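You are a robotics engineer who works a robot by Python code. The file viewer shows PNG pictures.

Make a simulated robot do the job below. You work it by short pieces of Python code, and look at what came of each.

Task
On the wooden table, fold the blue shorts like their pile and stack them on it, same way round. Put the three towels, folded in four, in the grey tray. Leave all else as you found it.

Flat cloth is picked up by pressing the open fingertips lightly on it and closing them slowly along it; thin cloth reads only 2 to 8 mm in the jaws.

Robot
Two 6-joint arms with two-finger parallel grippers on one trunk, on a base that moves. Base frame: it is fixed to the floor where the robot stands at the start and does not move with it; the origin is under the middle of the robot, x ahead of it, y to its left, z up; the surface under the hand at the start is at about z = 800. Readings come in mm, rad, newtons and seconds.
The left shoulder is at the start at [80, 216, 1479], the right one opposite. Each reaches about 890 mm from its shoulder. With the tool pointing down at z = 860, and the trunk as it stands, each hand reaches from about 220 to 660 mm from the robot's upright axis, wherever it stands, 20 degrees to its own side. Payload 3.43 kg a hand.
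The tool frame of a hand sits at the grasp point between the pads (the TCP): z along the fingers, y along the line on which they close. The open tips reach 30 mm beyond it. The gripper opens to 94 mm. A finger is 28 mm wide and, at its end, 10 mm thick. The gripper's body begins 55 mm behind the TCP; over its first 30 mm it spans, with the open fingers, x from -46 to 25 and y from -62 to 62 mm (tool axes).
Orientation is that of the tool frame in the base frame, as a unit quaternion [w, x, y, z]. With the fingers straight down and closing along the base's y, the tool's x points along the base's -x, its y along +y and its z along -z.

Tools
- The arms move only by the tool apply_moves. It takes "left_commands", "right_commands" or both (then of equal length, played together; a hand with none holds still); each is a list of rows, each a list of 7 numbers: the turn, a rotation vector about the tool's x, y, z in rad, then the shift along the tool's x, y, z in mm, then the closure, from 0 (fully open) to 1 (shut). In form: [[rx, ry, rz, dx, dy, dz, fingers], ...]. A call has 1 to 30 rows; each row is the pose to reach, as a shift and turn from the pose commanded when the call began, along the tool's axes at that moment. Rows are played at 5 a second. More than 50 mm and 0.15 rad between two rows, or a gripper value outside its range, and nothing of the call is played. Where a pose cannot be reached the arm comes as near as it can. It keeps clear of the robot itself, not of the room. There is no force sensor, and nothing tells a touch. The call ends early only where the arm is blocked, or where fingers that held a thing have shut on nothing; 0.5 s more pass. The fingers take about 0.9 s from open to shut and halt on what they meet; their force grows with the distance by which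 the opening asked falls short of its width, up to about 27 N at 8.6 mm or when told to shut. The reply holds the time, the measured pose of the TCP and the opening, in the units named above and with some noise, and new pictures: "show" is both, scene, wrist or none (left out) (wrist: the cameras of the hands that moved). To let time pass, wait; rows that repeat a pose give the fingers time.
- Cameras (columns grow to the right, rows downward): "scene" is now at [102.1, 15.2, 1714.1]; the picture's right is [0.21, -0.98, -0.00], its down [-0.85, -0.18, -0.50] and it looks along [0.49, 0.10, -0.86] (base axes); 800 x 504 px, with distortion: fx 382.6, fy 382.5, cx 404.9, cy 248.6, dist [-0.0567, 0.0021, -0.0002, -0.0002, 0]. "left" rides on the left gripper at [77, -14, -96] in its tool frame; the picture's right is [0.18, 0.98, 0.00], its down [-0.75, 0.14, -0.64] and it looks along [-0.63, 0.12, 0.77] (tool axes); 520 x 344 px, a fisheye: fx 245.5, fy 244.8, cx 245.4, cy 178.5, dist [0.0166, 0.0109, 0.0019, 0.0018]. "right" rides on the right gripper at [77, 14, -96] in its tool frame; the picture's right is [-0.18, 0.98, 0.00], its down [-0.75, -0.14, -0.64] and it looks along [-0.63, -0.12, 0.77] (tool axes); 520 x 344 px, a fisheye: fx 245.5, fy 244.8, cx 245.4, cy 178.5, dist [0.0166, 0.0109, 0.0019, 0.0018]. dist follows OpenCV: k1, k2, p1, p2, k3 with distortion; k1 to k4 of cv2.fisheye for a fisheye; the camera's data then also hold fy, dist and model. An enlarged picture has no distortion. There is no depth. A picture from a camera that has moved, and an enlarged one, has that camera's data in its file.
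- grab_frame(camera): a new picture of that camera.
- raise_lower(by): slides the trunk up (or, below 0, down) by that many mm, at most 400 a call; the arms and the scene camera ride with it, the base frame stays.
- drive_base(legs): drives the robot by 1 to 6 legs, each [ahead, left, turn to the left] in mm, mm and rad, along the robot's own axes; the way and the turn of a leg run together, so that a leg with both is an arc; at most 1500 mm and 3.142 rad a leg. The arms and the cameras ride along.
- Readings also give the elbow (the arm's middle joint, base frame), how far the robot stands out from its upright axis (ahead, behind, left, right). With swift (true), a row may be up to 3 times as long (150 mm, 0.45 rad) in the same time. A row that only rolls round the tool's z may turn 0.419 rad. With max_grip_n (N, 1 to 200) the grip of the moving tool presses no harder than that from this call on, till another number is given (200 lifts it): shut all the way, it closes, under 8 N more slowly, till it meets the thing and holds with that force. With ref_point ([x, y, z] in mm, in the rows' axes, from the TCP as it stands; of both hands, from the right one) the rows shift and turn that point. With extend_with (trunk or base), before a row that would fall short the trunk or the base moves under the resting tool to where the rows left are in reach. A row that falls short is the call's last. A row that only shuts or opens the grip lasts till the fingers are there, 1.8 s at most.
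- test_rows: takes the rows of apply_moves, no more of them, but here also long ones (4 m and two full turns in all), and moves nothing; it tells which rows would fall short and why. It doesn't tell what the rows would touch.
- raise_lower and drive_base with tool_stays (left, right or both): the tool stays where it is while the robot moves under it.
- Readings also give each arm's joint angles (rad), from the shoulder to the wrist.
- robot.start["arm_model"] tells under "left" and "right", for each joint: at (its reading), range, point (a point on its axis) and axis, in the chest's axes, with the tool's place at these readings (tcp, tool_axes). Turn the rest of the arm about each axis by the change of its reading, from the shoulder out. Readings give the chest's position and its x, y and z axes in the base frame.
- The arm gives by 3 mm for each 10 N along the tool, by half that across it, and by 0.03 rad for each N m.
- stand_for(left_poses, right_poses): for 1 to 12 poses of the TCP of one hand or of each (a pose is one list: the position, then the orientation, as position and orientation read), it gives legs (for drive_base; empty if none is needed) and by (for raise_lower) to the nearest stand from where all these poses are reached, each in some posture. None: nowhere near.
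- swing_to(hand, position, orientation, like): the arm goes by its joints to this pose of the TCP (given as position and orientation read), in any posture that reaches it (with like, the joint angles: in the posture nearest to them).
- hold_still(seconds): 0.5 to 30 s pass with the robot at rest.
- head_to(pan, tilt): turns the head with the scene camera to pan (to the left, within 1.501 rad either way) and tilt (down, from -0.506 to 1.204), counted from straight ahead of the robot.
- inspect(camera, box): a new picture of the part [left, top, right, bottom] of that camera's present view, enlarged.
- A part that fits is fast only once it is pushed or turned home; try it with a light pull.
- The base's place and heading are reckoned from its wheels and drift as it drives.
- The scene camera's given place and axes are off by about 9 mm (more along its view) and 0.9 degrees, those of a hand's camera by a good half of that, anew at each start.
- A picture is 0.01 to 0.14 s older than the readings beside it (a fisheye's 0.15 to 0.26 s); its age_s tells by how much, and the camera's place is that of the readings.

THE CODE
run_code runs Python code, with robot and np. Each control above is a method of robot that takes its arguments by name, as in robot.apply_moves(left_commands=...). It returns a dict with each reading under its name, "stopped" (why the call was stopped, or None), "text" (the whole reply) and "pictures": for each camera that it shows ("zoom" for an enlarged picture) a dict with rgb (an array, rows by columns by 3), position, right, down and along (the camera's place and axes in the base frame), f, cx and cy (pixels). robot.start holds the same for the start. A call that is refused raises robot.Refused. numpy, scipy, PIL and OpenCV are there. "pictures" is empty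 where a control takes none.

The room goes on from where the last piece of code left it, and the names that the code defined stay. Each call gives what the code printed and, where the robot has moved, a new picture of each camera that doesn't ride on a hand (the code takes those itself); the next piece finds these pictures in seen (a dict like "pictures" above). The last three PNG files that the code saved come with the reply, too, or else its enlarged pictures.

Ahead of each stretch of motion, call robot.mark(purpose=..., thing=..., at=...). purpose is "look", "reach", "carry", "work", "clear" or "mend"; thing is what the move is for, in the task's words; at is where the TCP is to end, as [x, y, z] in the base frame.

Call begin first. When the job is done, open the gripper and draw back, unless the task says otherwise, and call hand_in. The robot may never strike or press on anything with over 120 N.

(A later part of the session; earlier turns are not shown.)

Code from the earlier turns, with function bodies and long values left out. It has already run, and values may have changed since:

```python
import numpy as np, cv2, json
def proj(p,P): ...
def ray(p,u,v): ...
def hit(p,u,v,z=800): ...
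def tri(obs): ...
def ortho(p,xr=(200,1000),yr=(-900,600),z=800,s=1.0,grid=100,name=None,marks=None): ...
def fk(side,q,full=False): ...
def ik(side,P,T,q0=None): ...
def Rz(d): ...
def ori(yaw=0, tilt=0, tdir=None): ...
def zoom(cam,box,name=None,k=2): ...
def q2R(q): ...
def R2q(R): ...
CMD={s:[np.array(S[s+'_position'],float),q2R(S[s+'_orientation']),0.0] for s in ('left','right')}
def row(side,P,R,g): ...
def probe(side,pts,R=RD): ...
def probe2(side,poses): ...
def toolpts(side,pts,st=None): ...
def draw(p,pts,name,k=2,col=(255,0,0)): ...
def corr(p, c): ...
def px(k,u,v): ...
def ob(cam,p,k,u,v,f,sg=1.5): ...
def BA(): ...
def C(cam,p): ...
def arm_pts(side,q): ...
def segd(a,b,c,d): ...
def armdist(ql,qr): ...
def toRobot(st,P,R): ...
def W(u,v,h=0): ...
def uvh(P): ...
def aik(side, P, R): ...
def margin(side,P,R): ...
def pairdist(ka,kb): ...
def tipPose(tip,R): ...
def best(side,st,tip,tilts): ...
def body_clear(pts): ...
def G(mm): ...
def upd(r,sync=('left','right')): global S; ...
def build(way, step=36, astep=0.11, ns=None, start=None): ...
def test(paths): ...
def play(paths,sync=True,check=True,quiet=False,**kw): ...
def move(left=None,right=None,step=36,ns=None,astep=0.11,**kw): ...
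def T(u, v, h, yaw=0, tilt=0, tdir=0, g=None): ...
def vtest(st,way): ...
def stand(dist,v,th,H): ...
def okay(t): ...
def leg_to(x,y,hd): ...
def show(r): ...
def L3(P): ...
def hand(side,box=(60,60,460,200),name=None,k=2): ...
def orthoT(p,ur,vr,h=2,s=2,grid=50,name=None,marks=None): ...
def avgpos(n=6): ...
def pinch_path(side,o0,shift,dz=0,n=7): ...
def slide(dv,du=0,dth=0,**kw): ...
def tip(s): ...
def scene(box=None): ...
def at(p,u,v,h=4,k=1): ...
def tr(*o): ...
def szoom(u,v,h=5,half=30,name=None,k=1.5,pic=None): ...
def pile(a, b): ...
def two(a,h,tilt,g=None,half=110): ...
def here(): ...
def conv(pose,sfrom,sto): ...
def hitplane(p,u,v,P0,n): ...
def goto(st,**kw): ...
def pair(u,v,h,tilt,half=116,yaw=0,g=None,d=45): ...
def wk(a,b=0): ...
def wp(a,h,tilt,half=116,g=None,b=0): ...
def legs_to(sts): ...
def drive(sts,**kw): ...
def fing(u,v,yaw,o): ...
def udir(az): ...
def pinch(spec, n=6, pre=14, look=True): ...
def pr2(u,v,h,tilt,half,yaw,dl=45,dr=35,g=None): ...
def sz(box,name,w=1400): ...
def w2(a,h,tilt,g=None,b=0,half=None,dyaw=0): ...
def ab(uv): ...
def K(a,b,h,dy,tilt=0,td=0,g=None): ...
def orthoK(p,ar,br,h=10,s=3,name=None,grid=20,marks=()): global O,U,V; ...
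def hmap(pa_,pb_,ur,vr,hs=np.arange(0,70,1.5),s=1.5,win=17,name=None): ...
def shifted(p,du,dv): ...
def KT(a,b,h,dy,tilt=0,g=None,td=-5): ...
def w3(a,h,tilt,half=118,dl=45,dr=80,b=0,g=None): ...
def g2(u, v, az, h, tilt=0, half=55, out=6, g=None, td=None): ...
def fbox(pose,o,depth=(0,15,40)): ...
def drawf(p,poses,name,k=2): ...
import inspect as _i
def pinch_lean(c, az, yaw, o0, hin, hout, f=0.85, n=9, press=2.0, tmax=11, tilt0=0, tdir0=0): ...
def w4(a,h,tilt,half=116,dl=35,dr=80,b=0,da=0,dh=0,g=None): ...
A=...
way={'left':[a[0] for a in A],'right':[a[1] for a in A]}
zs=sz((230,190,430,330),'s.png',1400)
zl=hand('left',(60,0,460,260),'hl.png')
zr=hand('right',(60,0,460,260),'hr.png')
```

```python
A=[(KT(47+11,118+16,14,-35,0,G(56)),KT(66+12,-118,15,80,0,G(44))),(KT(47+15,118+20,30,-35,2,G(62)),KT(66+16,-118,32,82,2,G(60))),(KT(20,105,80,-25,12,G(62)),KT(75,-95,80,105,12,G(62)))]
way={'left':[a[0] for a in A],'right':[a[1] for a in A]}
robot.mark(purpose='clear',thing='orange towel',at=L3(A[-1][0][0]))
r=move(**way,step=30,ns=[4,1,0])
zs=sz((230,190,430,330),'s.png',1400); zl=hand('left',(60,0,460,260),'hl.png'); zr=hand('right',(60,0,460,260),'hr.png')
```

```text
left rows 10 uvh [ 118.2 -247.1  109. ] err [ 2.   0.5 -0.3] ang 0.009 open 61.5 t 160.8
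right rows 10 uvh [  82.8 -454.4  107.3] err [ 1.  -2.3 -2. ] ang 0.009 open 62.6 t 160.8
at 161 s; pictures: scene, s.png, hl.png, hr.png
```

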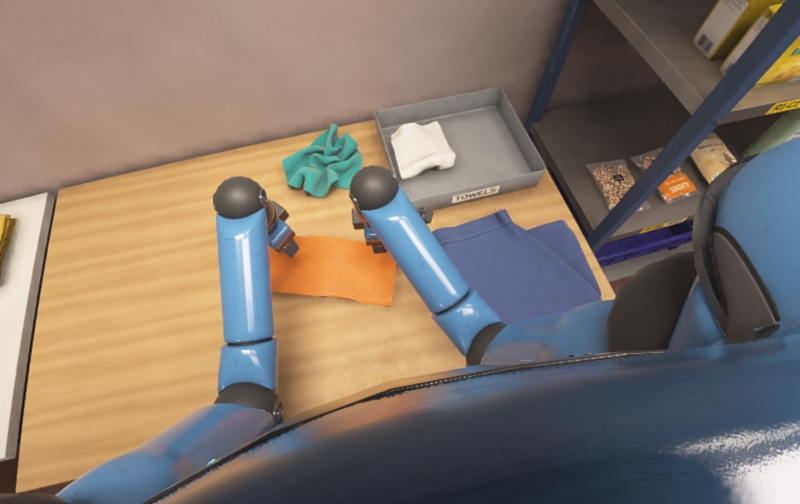

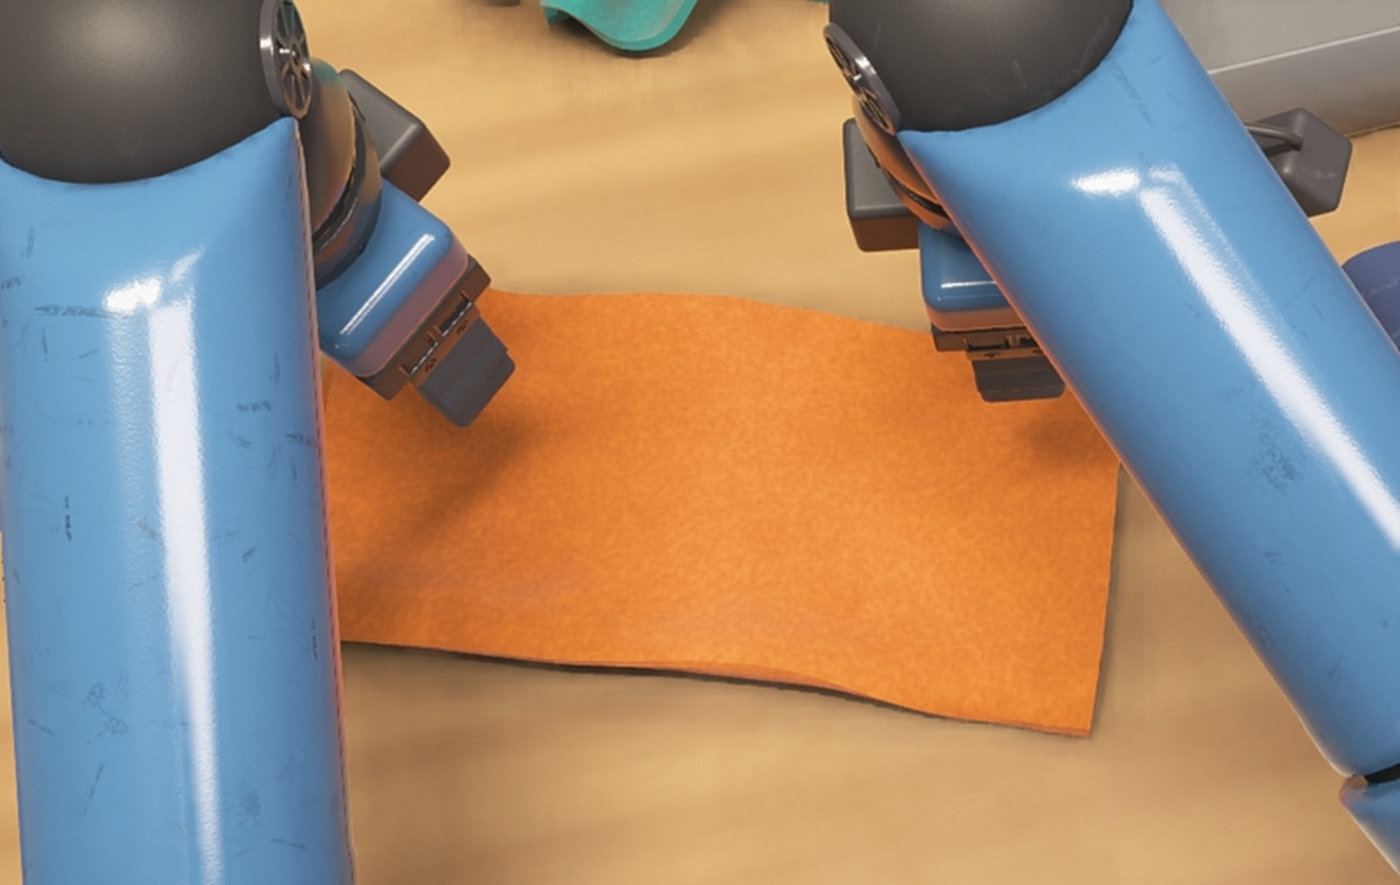

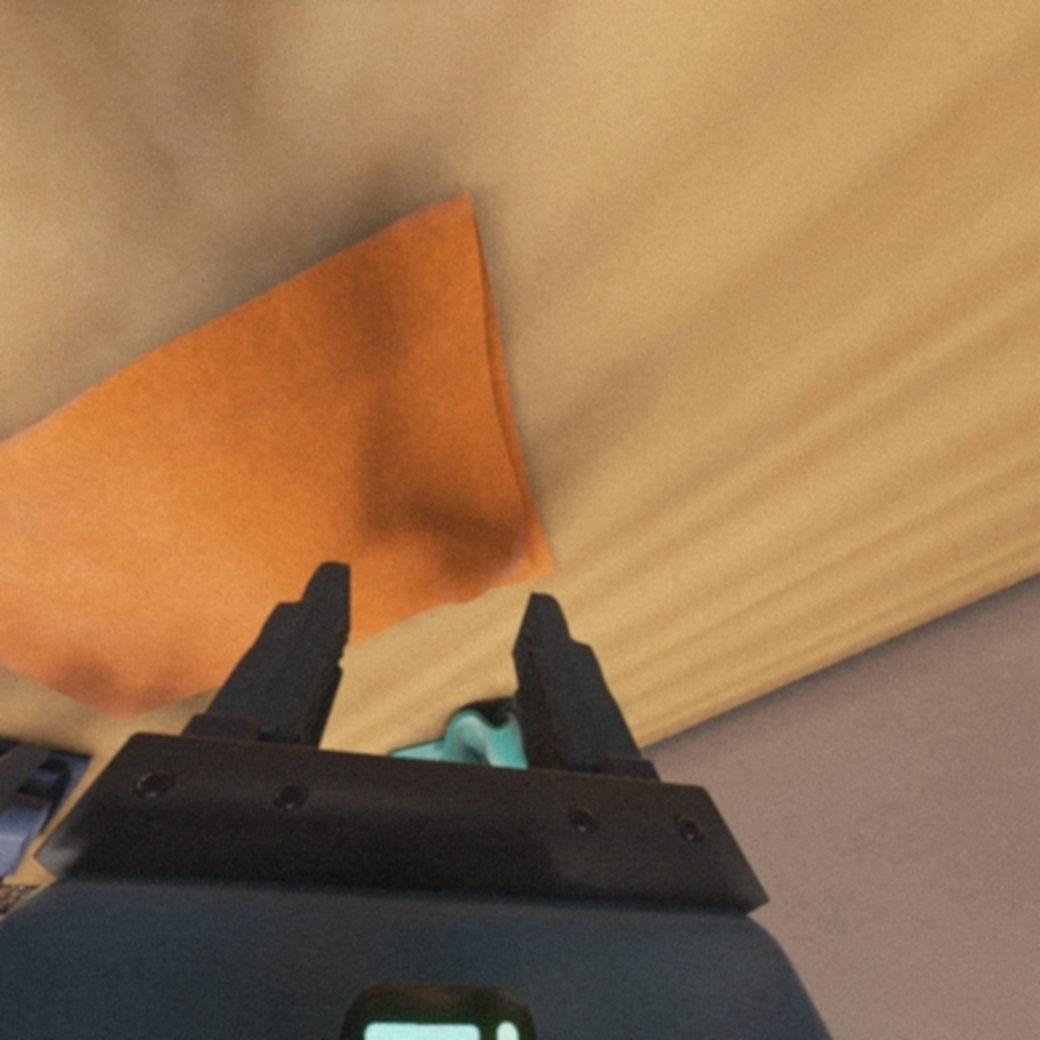

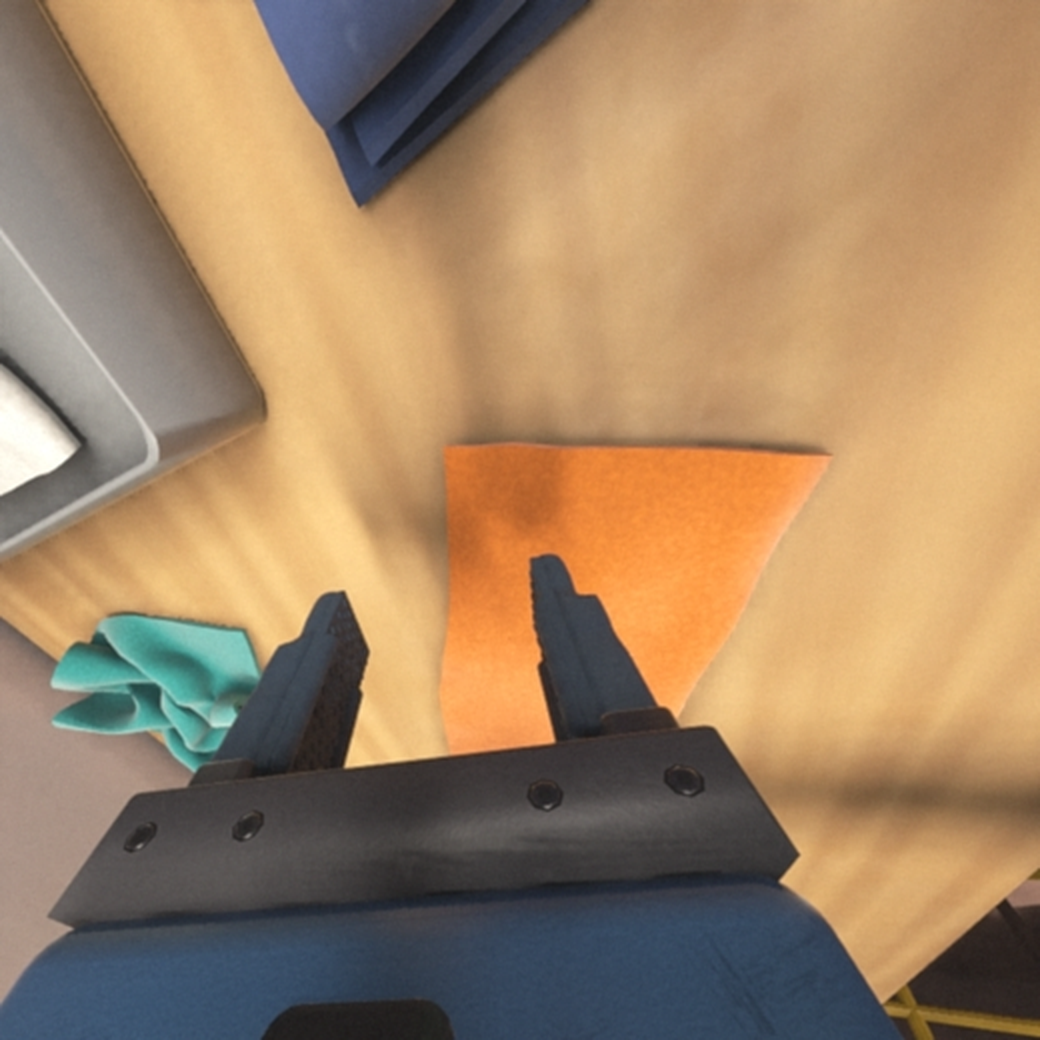

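```python
zl2=hand('left',(215,110,295,170),'hl.png')
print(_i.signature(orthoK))
for q in [(469,193),(553,570),(130,716),(200,330),(340,648)]: print('l',q,np.round(ab(at(zl,*q,9,2)[:2]),1))
for q in [(445,446),(832,455),(441,700),(690,700)]: print('r',q,np.round(ab(at(zr,*q,9,2)[:2]),1))
for q in [(1090,735),(340,640),(700,670),(720,296),(520,294),(930,333)]: print('s',q,np.round(ab(at(zs,*q,9,1.75)[:2]),1))
```

```text
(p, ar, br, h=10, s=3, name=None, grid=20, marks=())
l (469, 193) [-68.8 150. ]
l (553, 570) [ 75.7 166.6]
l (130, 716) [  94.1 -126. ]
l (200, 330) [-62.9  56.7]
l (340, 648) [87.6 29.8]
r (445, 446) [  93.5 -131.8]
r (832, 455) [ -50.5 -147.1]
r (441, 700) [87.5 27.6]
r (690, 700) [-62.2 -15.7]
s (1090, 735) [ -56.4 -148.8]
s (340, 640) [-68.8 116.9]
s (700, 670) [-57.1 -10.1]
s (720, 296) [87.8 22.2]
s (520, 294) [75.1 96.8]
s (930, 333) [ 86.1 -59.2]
at 161 s; pictures: hl.png
```

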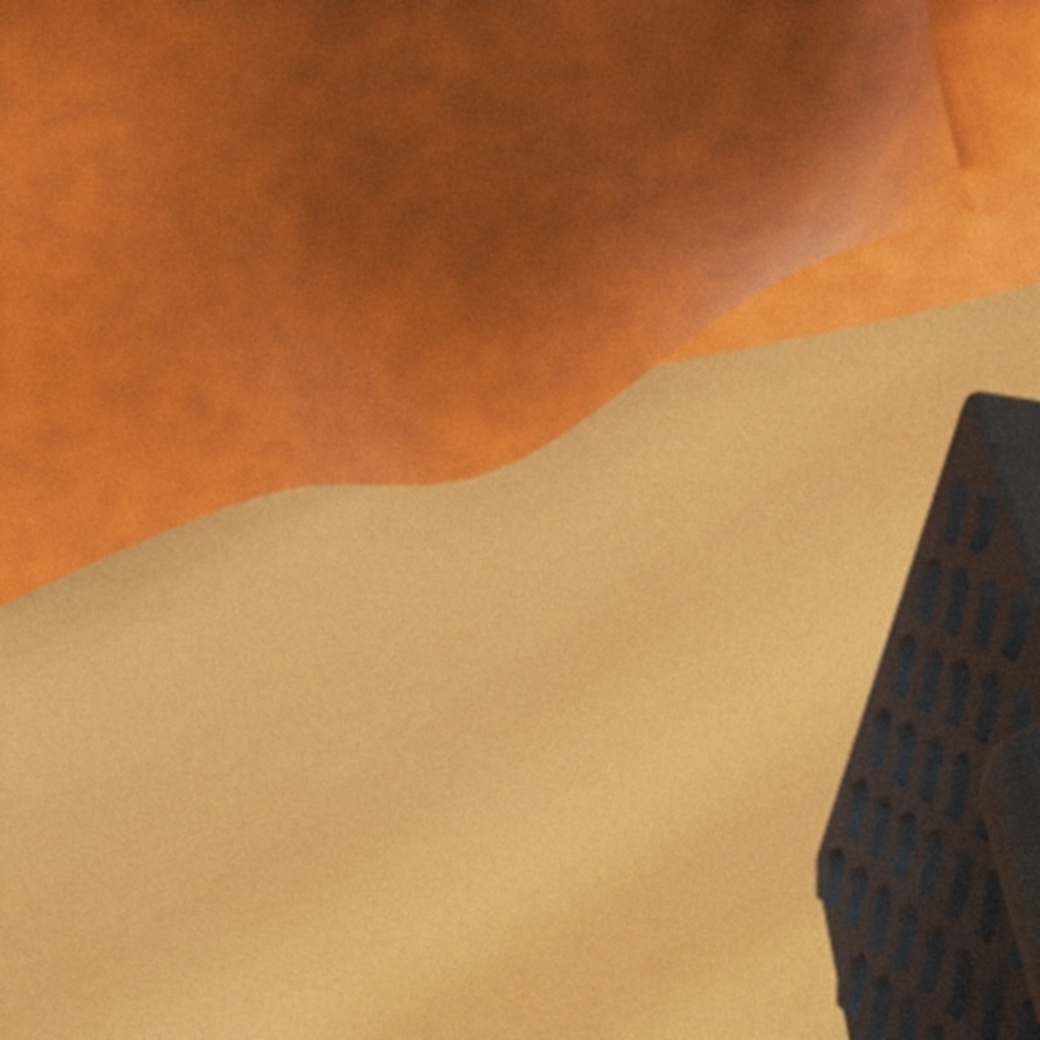

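```python
cO=wk(13.5,9.5); azO=68.2
A=[(KT(-25,62,72,-12,14),KT(80,-55,72,138,14)),g2(*cO,azO,45,6,td=10),g2(*cO,azO,6.0,g=G(62))]
way={'left':[a[0] for a in A],'right':[a[1] for a in A]}
pa=build(way,step=30,ns=[0,0,3]); t=test(pa); print(okay(t),len(pa['left']))
if not okay(t): print(t)
drawf(zs,[(A[-1][0],62),(A[-1][1],62)],'s.png',1.75)
```

```text
True 17
at 161 s; pictures: scene, s.png
```

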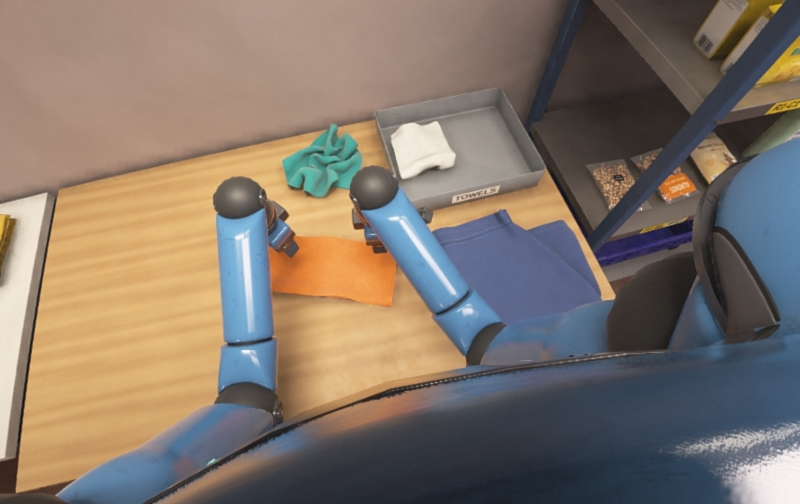

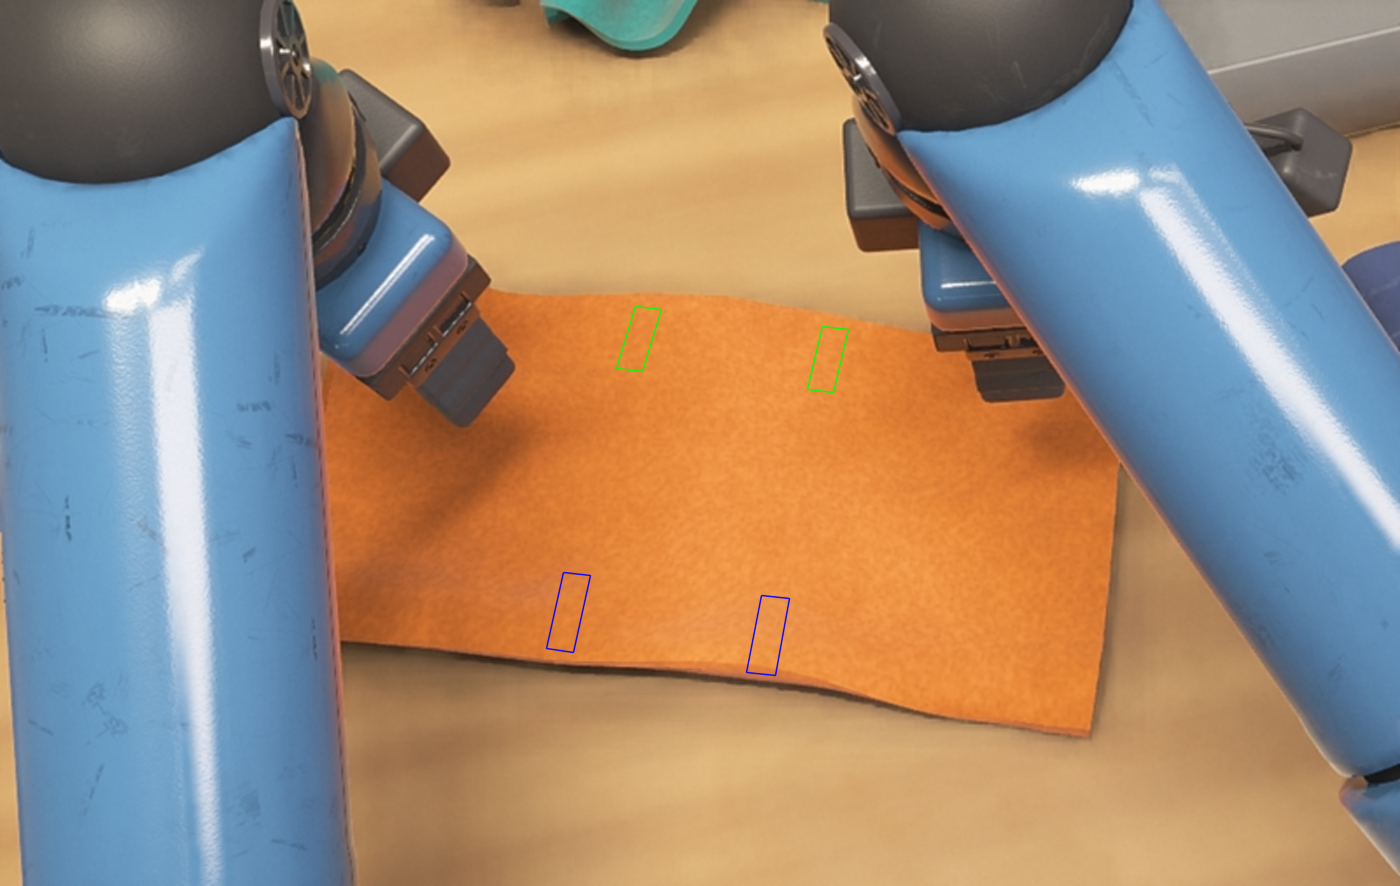

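```python
cO=wk(12.5,9.5)
A=[(KT(-25,62,72,-12,14),KT(80,-55,72,138,14)),g2(*cO,azO,42,6,half=54,td=10),g2(*cO,azO,6.3,half=53,g=G(62))]
way={'left':[a[0] for a in A],'right':[a[1] for a in A]}
robot.mark(purpose='reach',thing='orange towel',at=L3(A[-1][0][0]))
r=move(**way,step=30,ns=[0,0,3],sync=False); print(tip('left'),tip('right'))
zl=hand('left',(110,60,400,260),'hl.png'); zr=hand('right',(110,60,400,260),'hr.png')
```

```text
left rows 17 uvh [  22.4 -310.7   39.2] err [-0.9  0.2  3.1] ang 0.006 open 61.1 t 164.8
right rows 17 uvh [ 127.2 -352.2   38.5] err [-0.3  0.4  2.4] ang 0.006 open 52.7 t 164.8
[  25.37629238 -312.01891269    9.38017586] [ 124.41760622 -351.0427842     8.64686061]
at 165 s; pictures: scene, hl.png, hr.png
```

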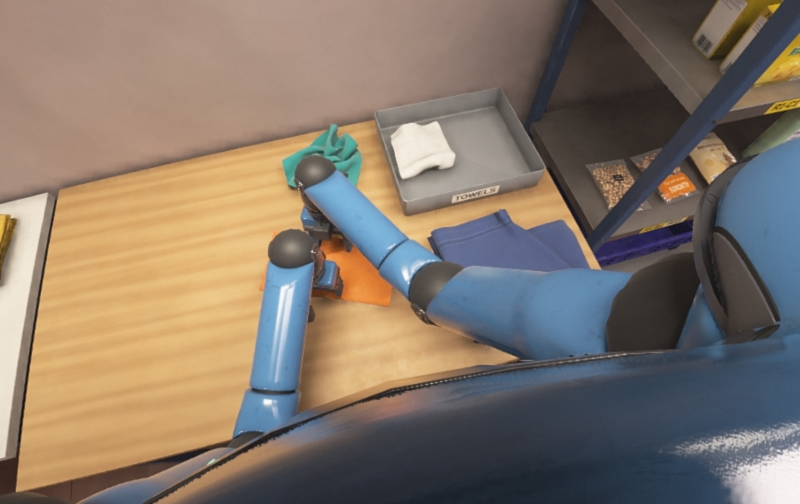

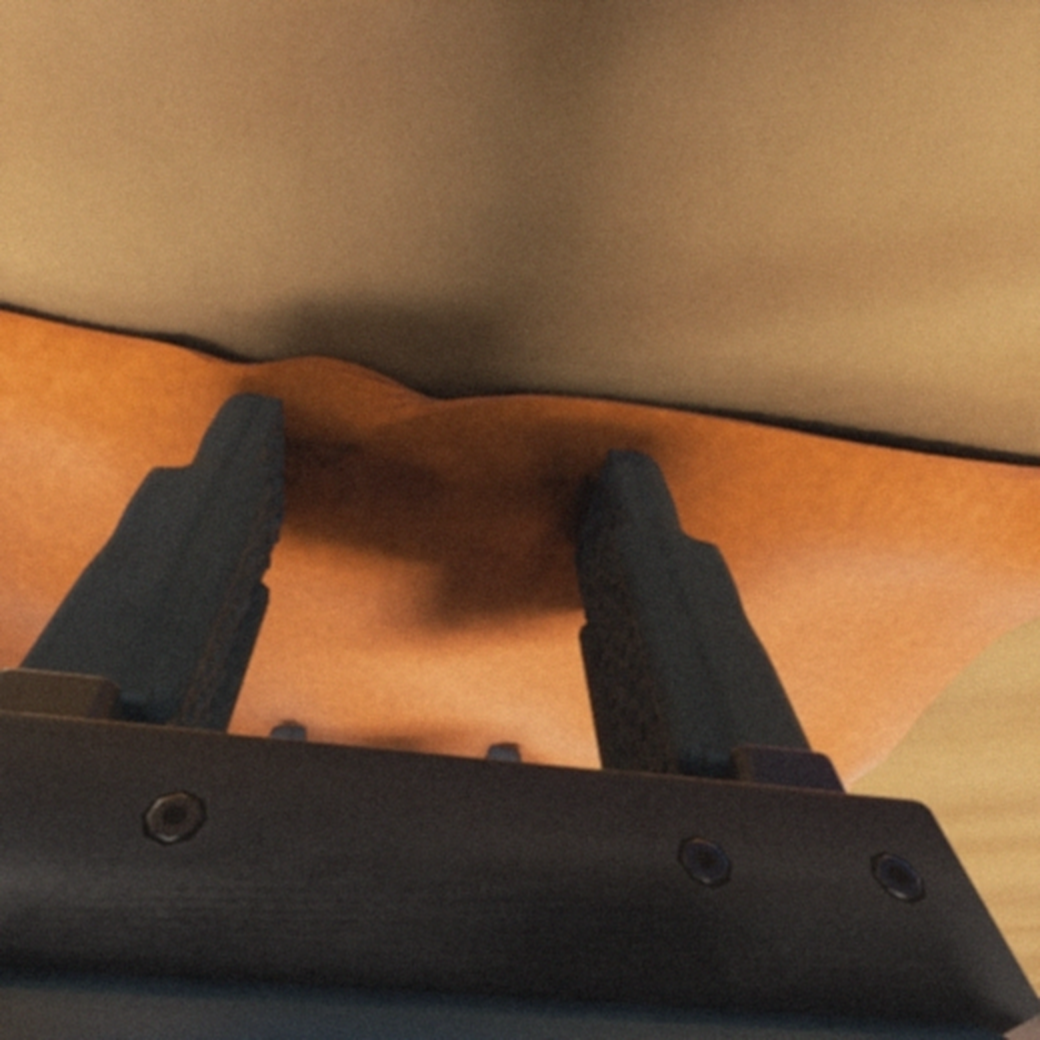

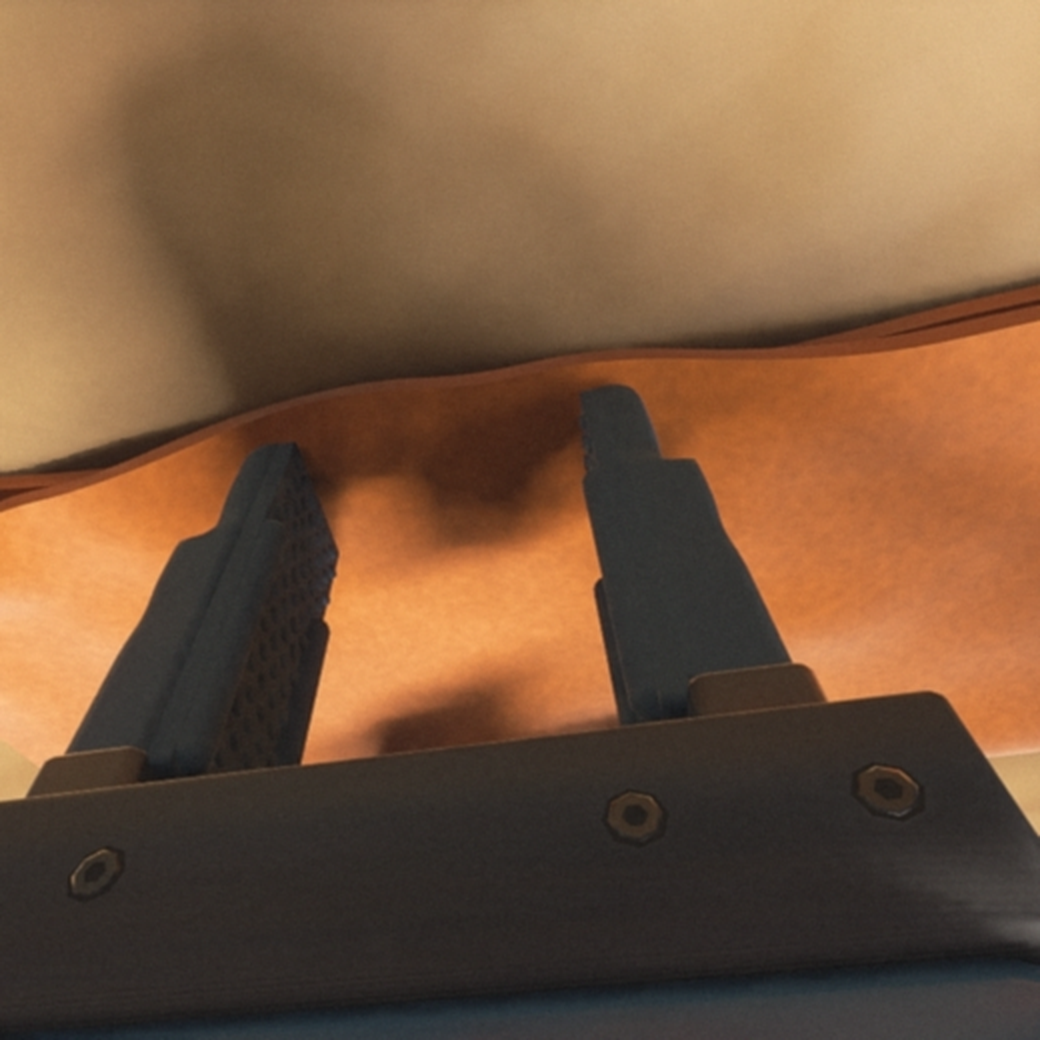

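```python
robot.mark(purpose='work',thing='orange towel',at=L3(CMD['left'][0]))
r=play({'left':pinch_path('left',61,np.zeros(3),0.3,9),'right':pinch_path('right',53,np.zeros(3),-0.3,9)},sync=False)
zl=hand('left',(110,60,400,260),'hl.png'); zr=hand('right',(110,60,400,260),'hr.png')
```

```text
left rows 10 uvh [  23.1 -311.    40.2] err [-0.2 -0.1  3.8] ang 0.009 open 10.5 t 174.1
right rows 10 uvh [ 127.  -351.9   39.1] err [-0.4  0.7  3.3] ang 0.006 open 12.6 t 174.1
at 174 s; pictures: scene, hl.png, hr.png
```

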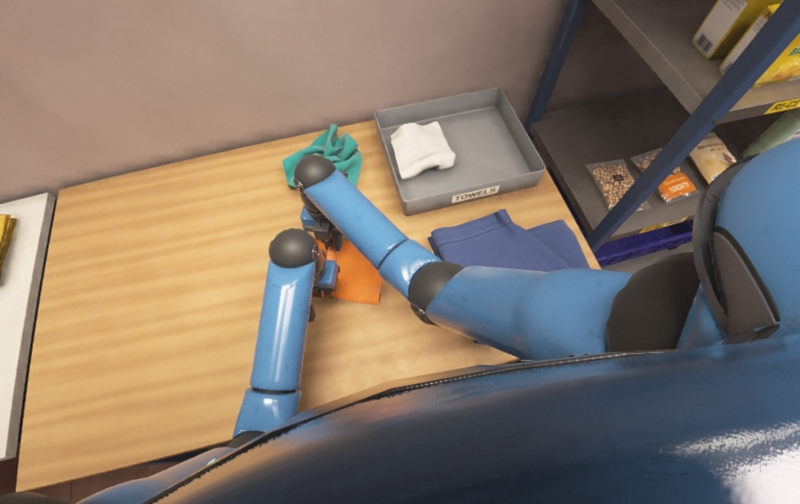

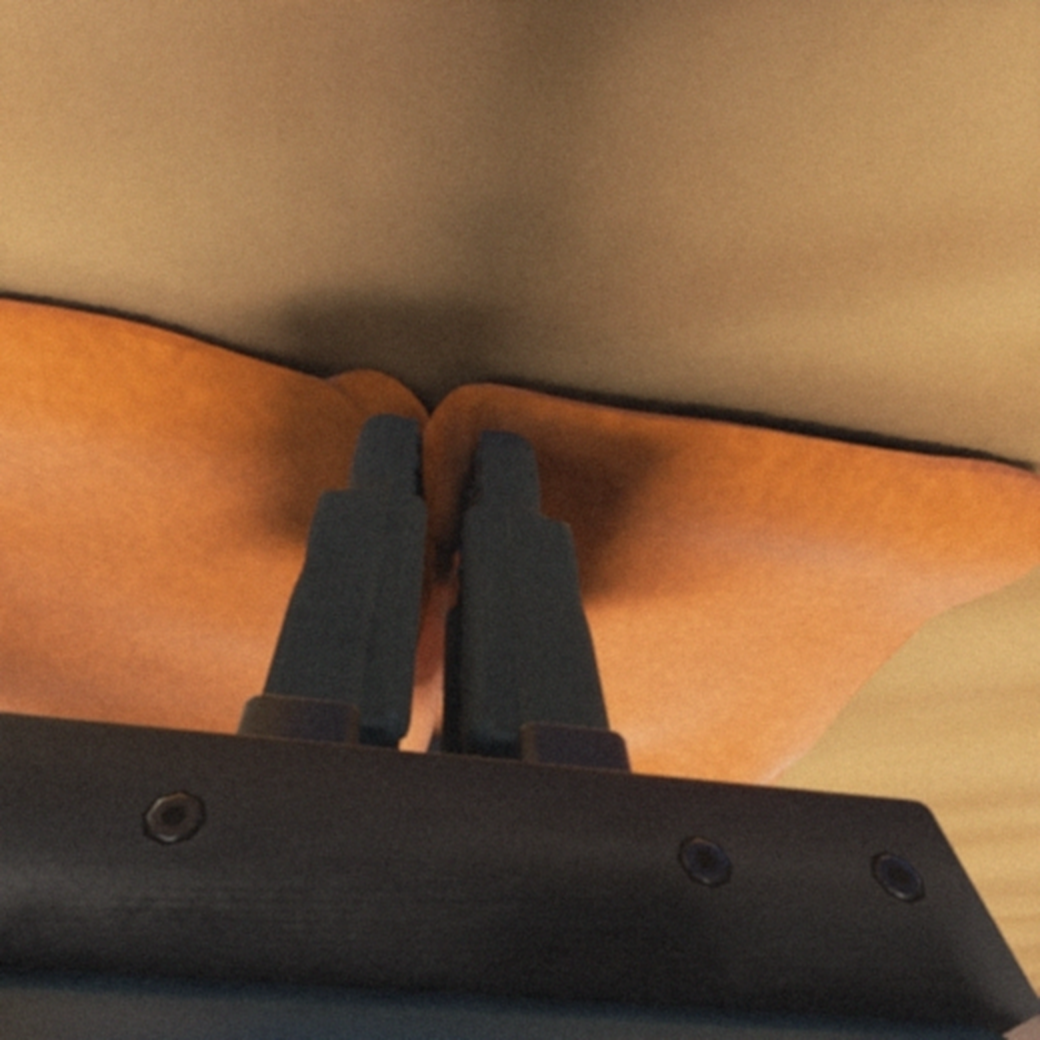

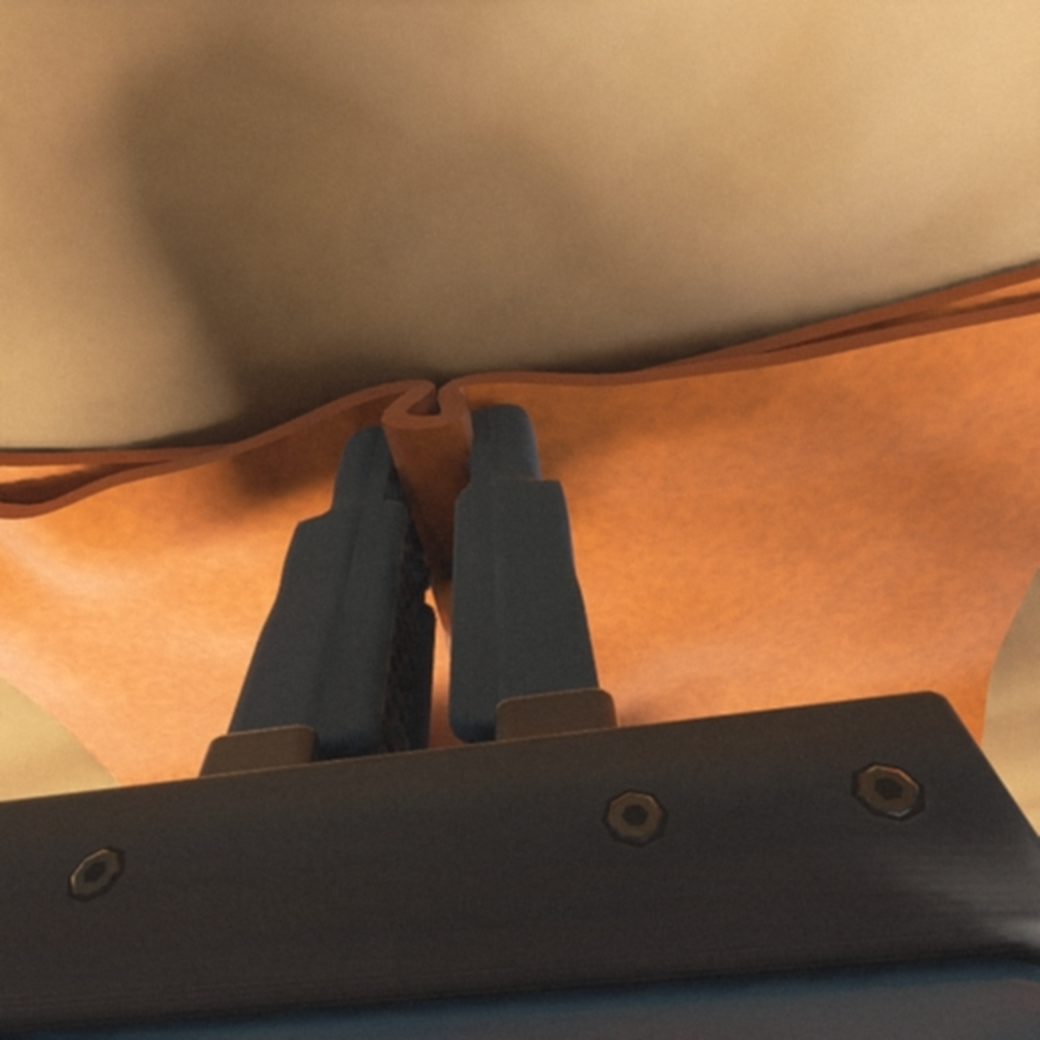

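```python
h2=lambda *a,**k: g2(*a,half=53,**k)
A=[h2(*cO,azO,60,10,td=30),h2(*cO,66,110,20,td=30),h2(cO[0]+15,cO[1],50,165,30,td=25),h2(cO[0]+50,cO[1],30,215,42)]
way={'left':[a[0] for a in A],'right':[a[1] for a in A]}
robot.mark(purpose='work',thing='orange towel',at=L3(A[-1][0][0]))
r=move(**way,step=28)
zl=hand('left',(60,0,460,260),'hl.png'); zr=hand('right',(60,0,460,260),'hr.png'); zs=sz((240,130,440,300),'s.png')
```

```text
left rows 11 uvh [  79.1 -292.6  237. ] err [-0.8  0.5 -0.2] ang 0.005 open 8.0 t 176.7
right rows 11 uvh [ 136.1 -388.9  237. ] err [ 0.1  1.3 -0.2] ang 0.008 open 10.5 t 176.7
at 178 s; pictures: scene, hl.png, hr.png, s.png
```

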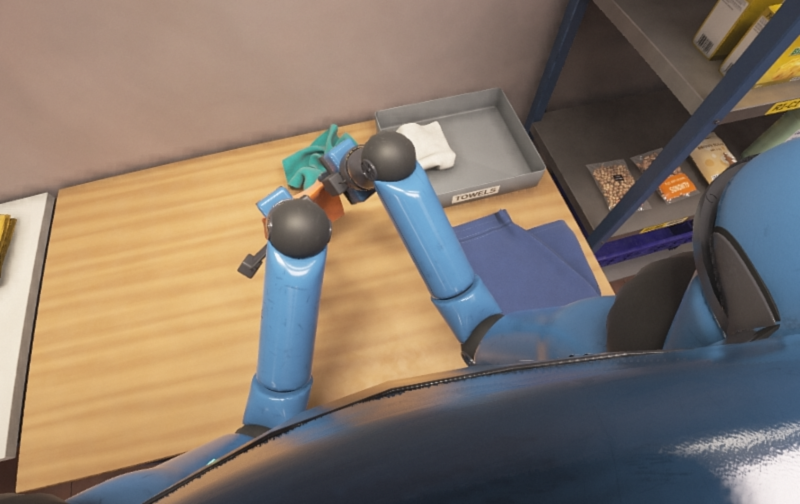

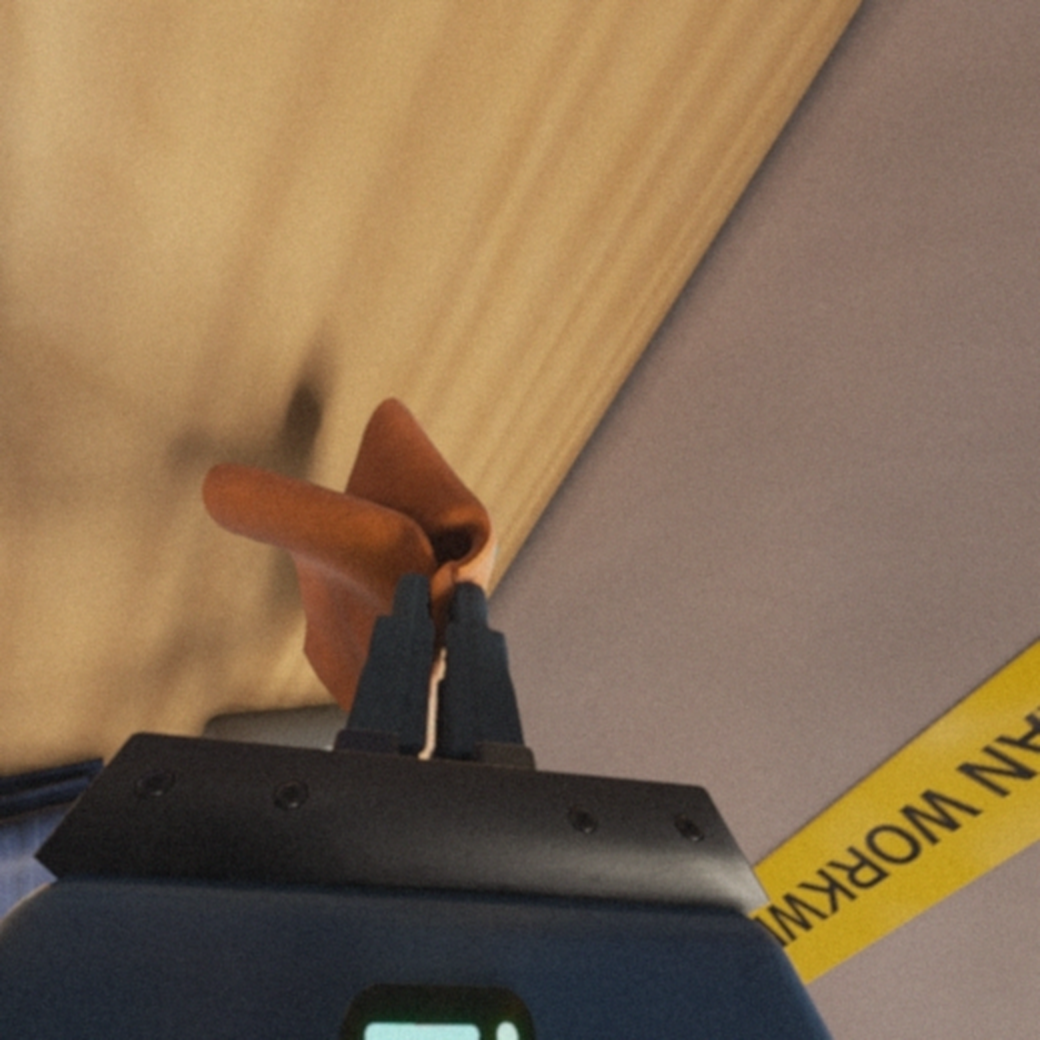

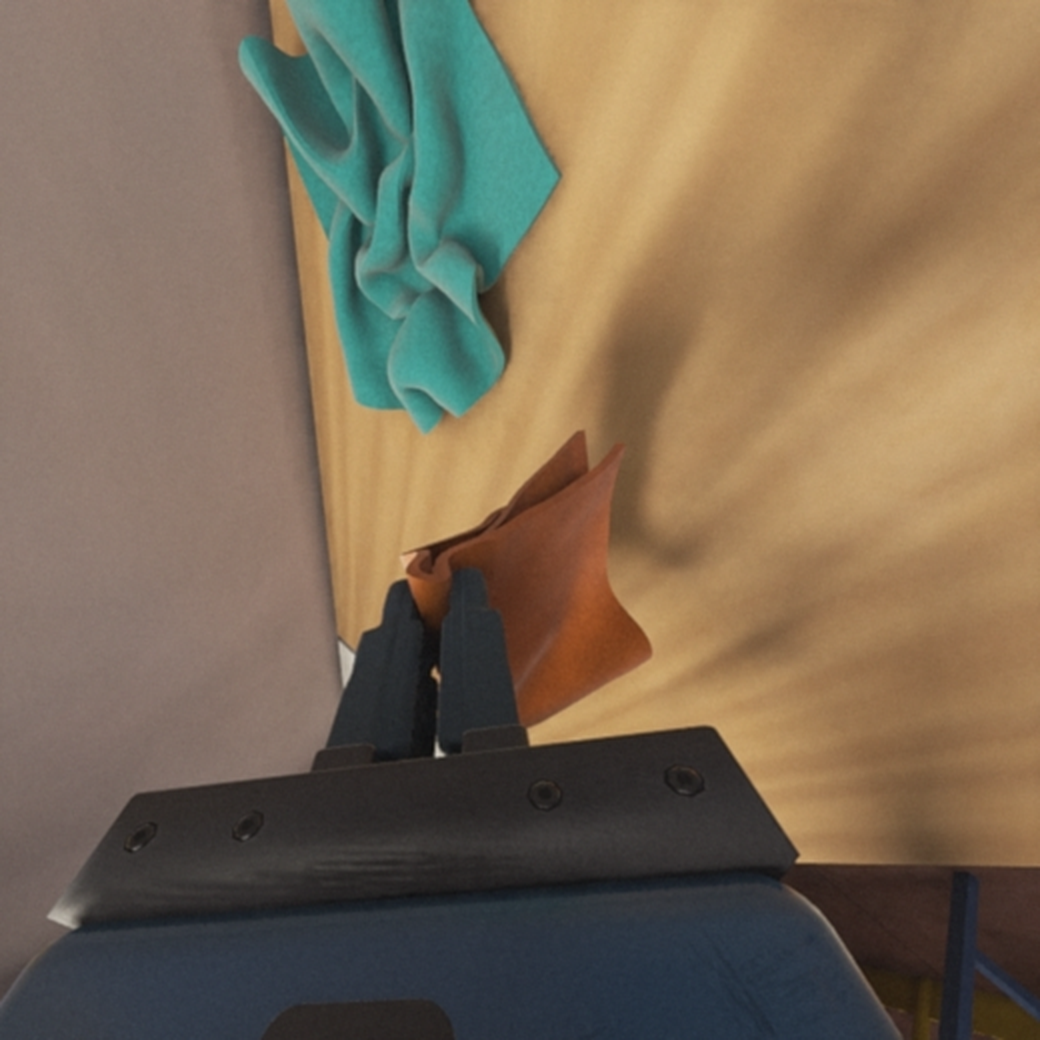

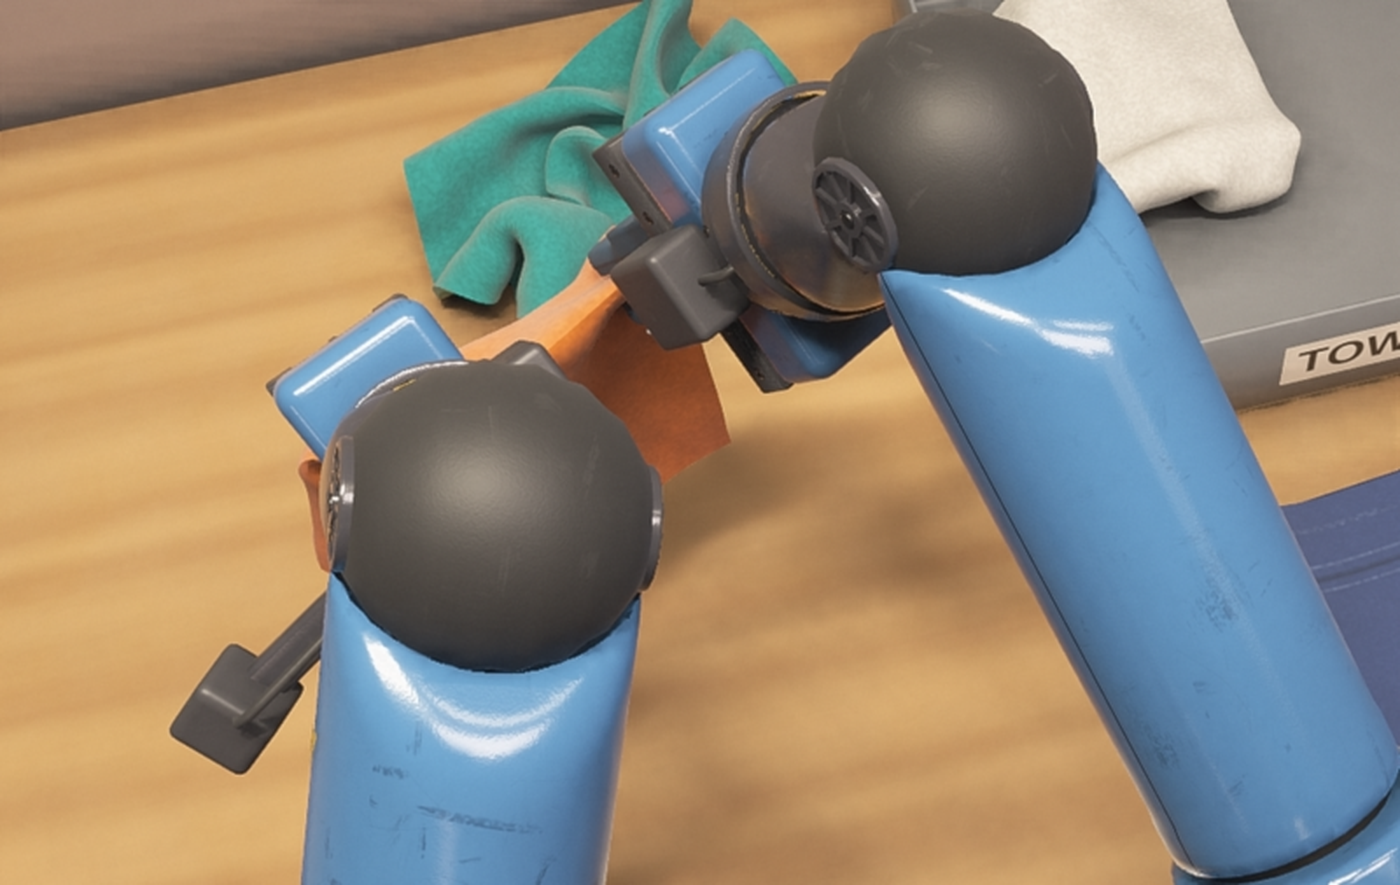

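```python
def rel(p,az=30):
    c=(tip('left')+tip('right'))/2; d=np.array(p)-c; a=np.radians(az)
    return np.round([d[0]*np.cos(a)+d[1]*np.sin(a),-d[0]*np.sin(a)+d[1]*np.cos(a),d[2]],0)
for nm,o in [('near fold',[(zl,2,208,478),(zr,2,650,655)]),('near open',[(zr,2,622,445),(zs,1.75,728,443)]),('near open2',[(zr,2,622,445),(zl,2,345,705)])]:
    p=tr(*o); print(nm,p,rel(p[0]))
for h in (70,80,90,100,110): print(h,'far fold',rel(at(zl,392,400,h,2)),'far open',rel(at(zr,583,432,h,2)))
print(rel(tip('left')),rel(tip('right')))
zl2=hand('left',(130,80,300,210),'hl.png'); zr2=hand('right',(220,90,370,220),'hr.png')
tt3=hand('right',(130,0,330,130),'s.png')
```

```text
near fold (array([  65.9, -302. ,   89.3]), array([2.4, 2.4])) [ -37.   55. -126.]
near open (array([ 152.4, -392. ,   87.2]), array([1.9, 1.9])) [  -7.  -67. -128.]
near open2 (array([ 155.4, -406.7,  135.8]), array([12.7, 12.7])) [-12. -81. -79.]
70 far fold [  78.   79. -145.] far open [  25.  -65. -145.]
80 far fold [  71.   81. -135.] far open [  20.  -68. -135.]
90 far fold [  64.   84. -125.] far open [  14.  -72. -125.]
100 far fold [  57.   87. -115.] far open [   8.  -75. -115.]
110 far fold [  49.   89. -105.] far open [   3.  -78. -105.]
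[-1. 53.  0.] [  1. -53.  -0.]
at 178 s; pictures: hl.png, hr.png, s.png
```

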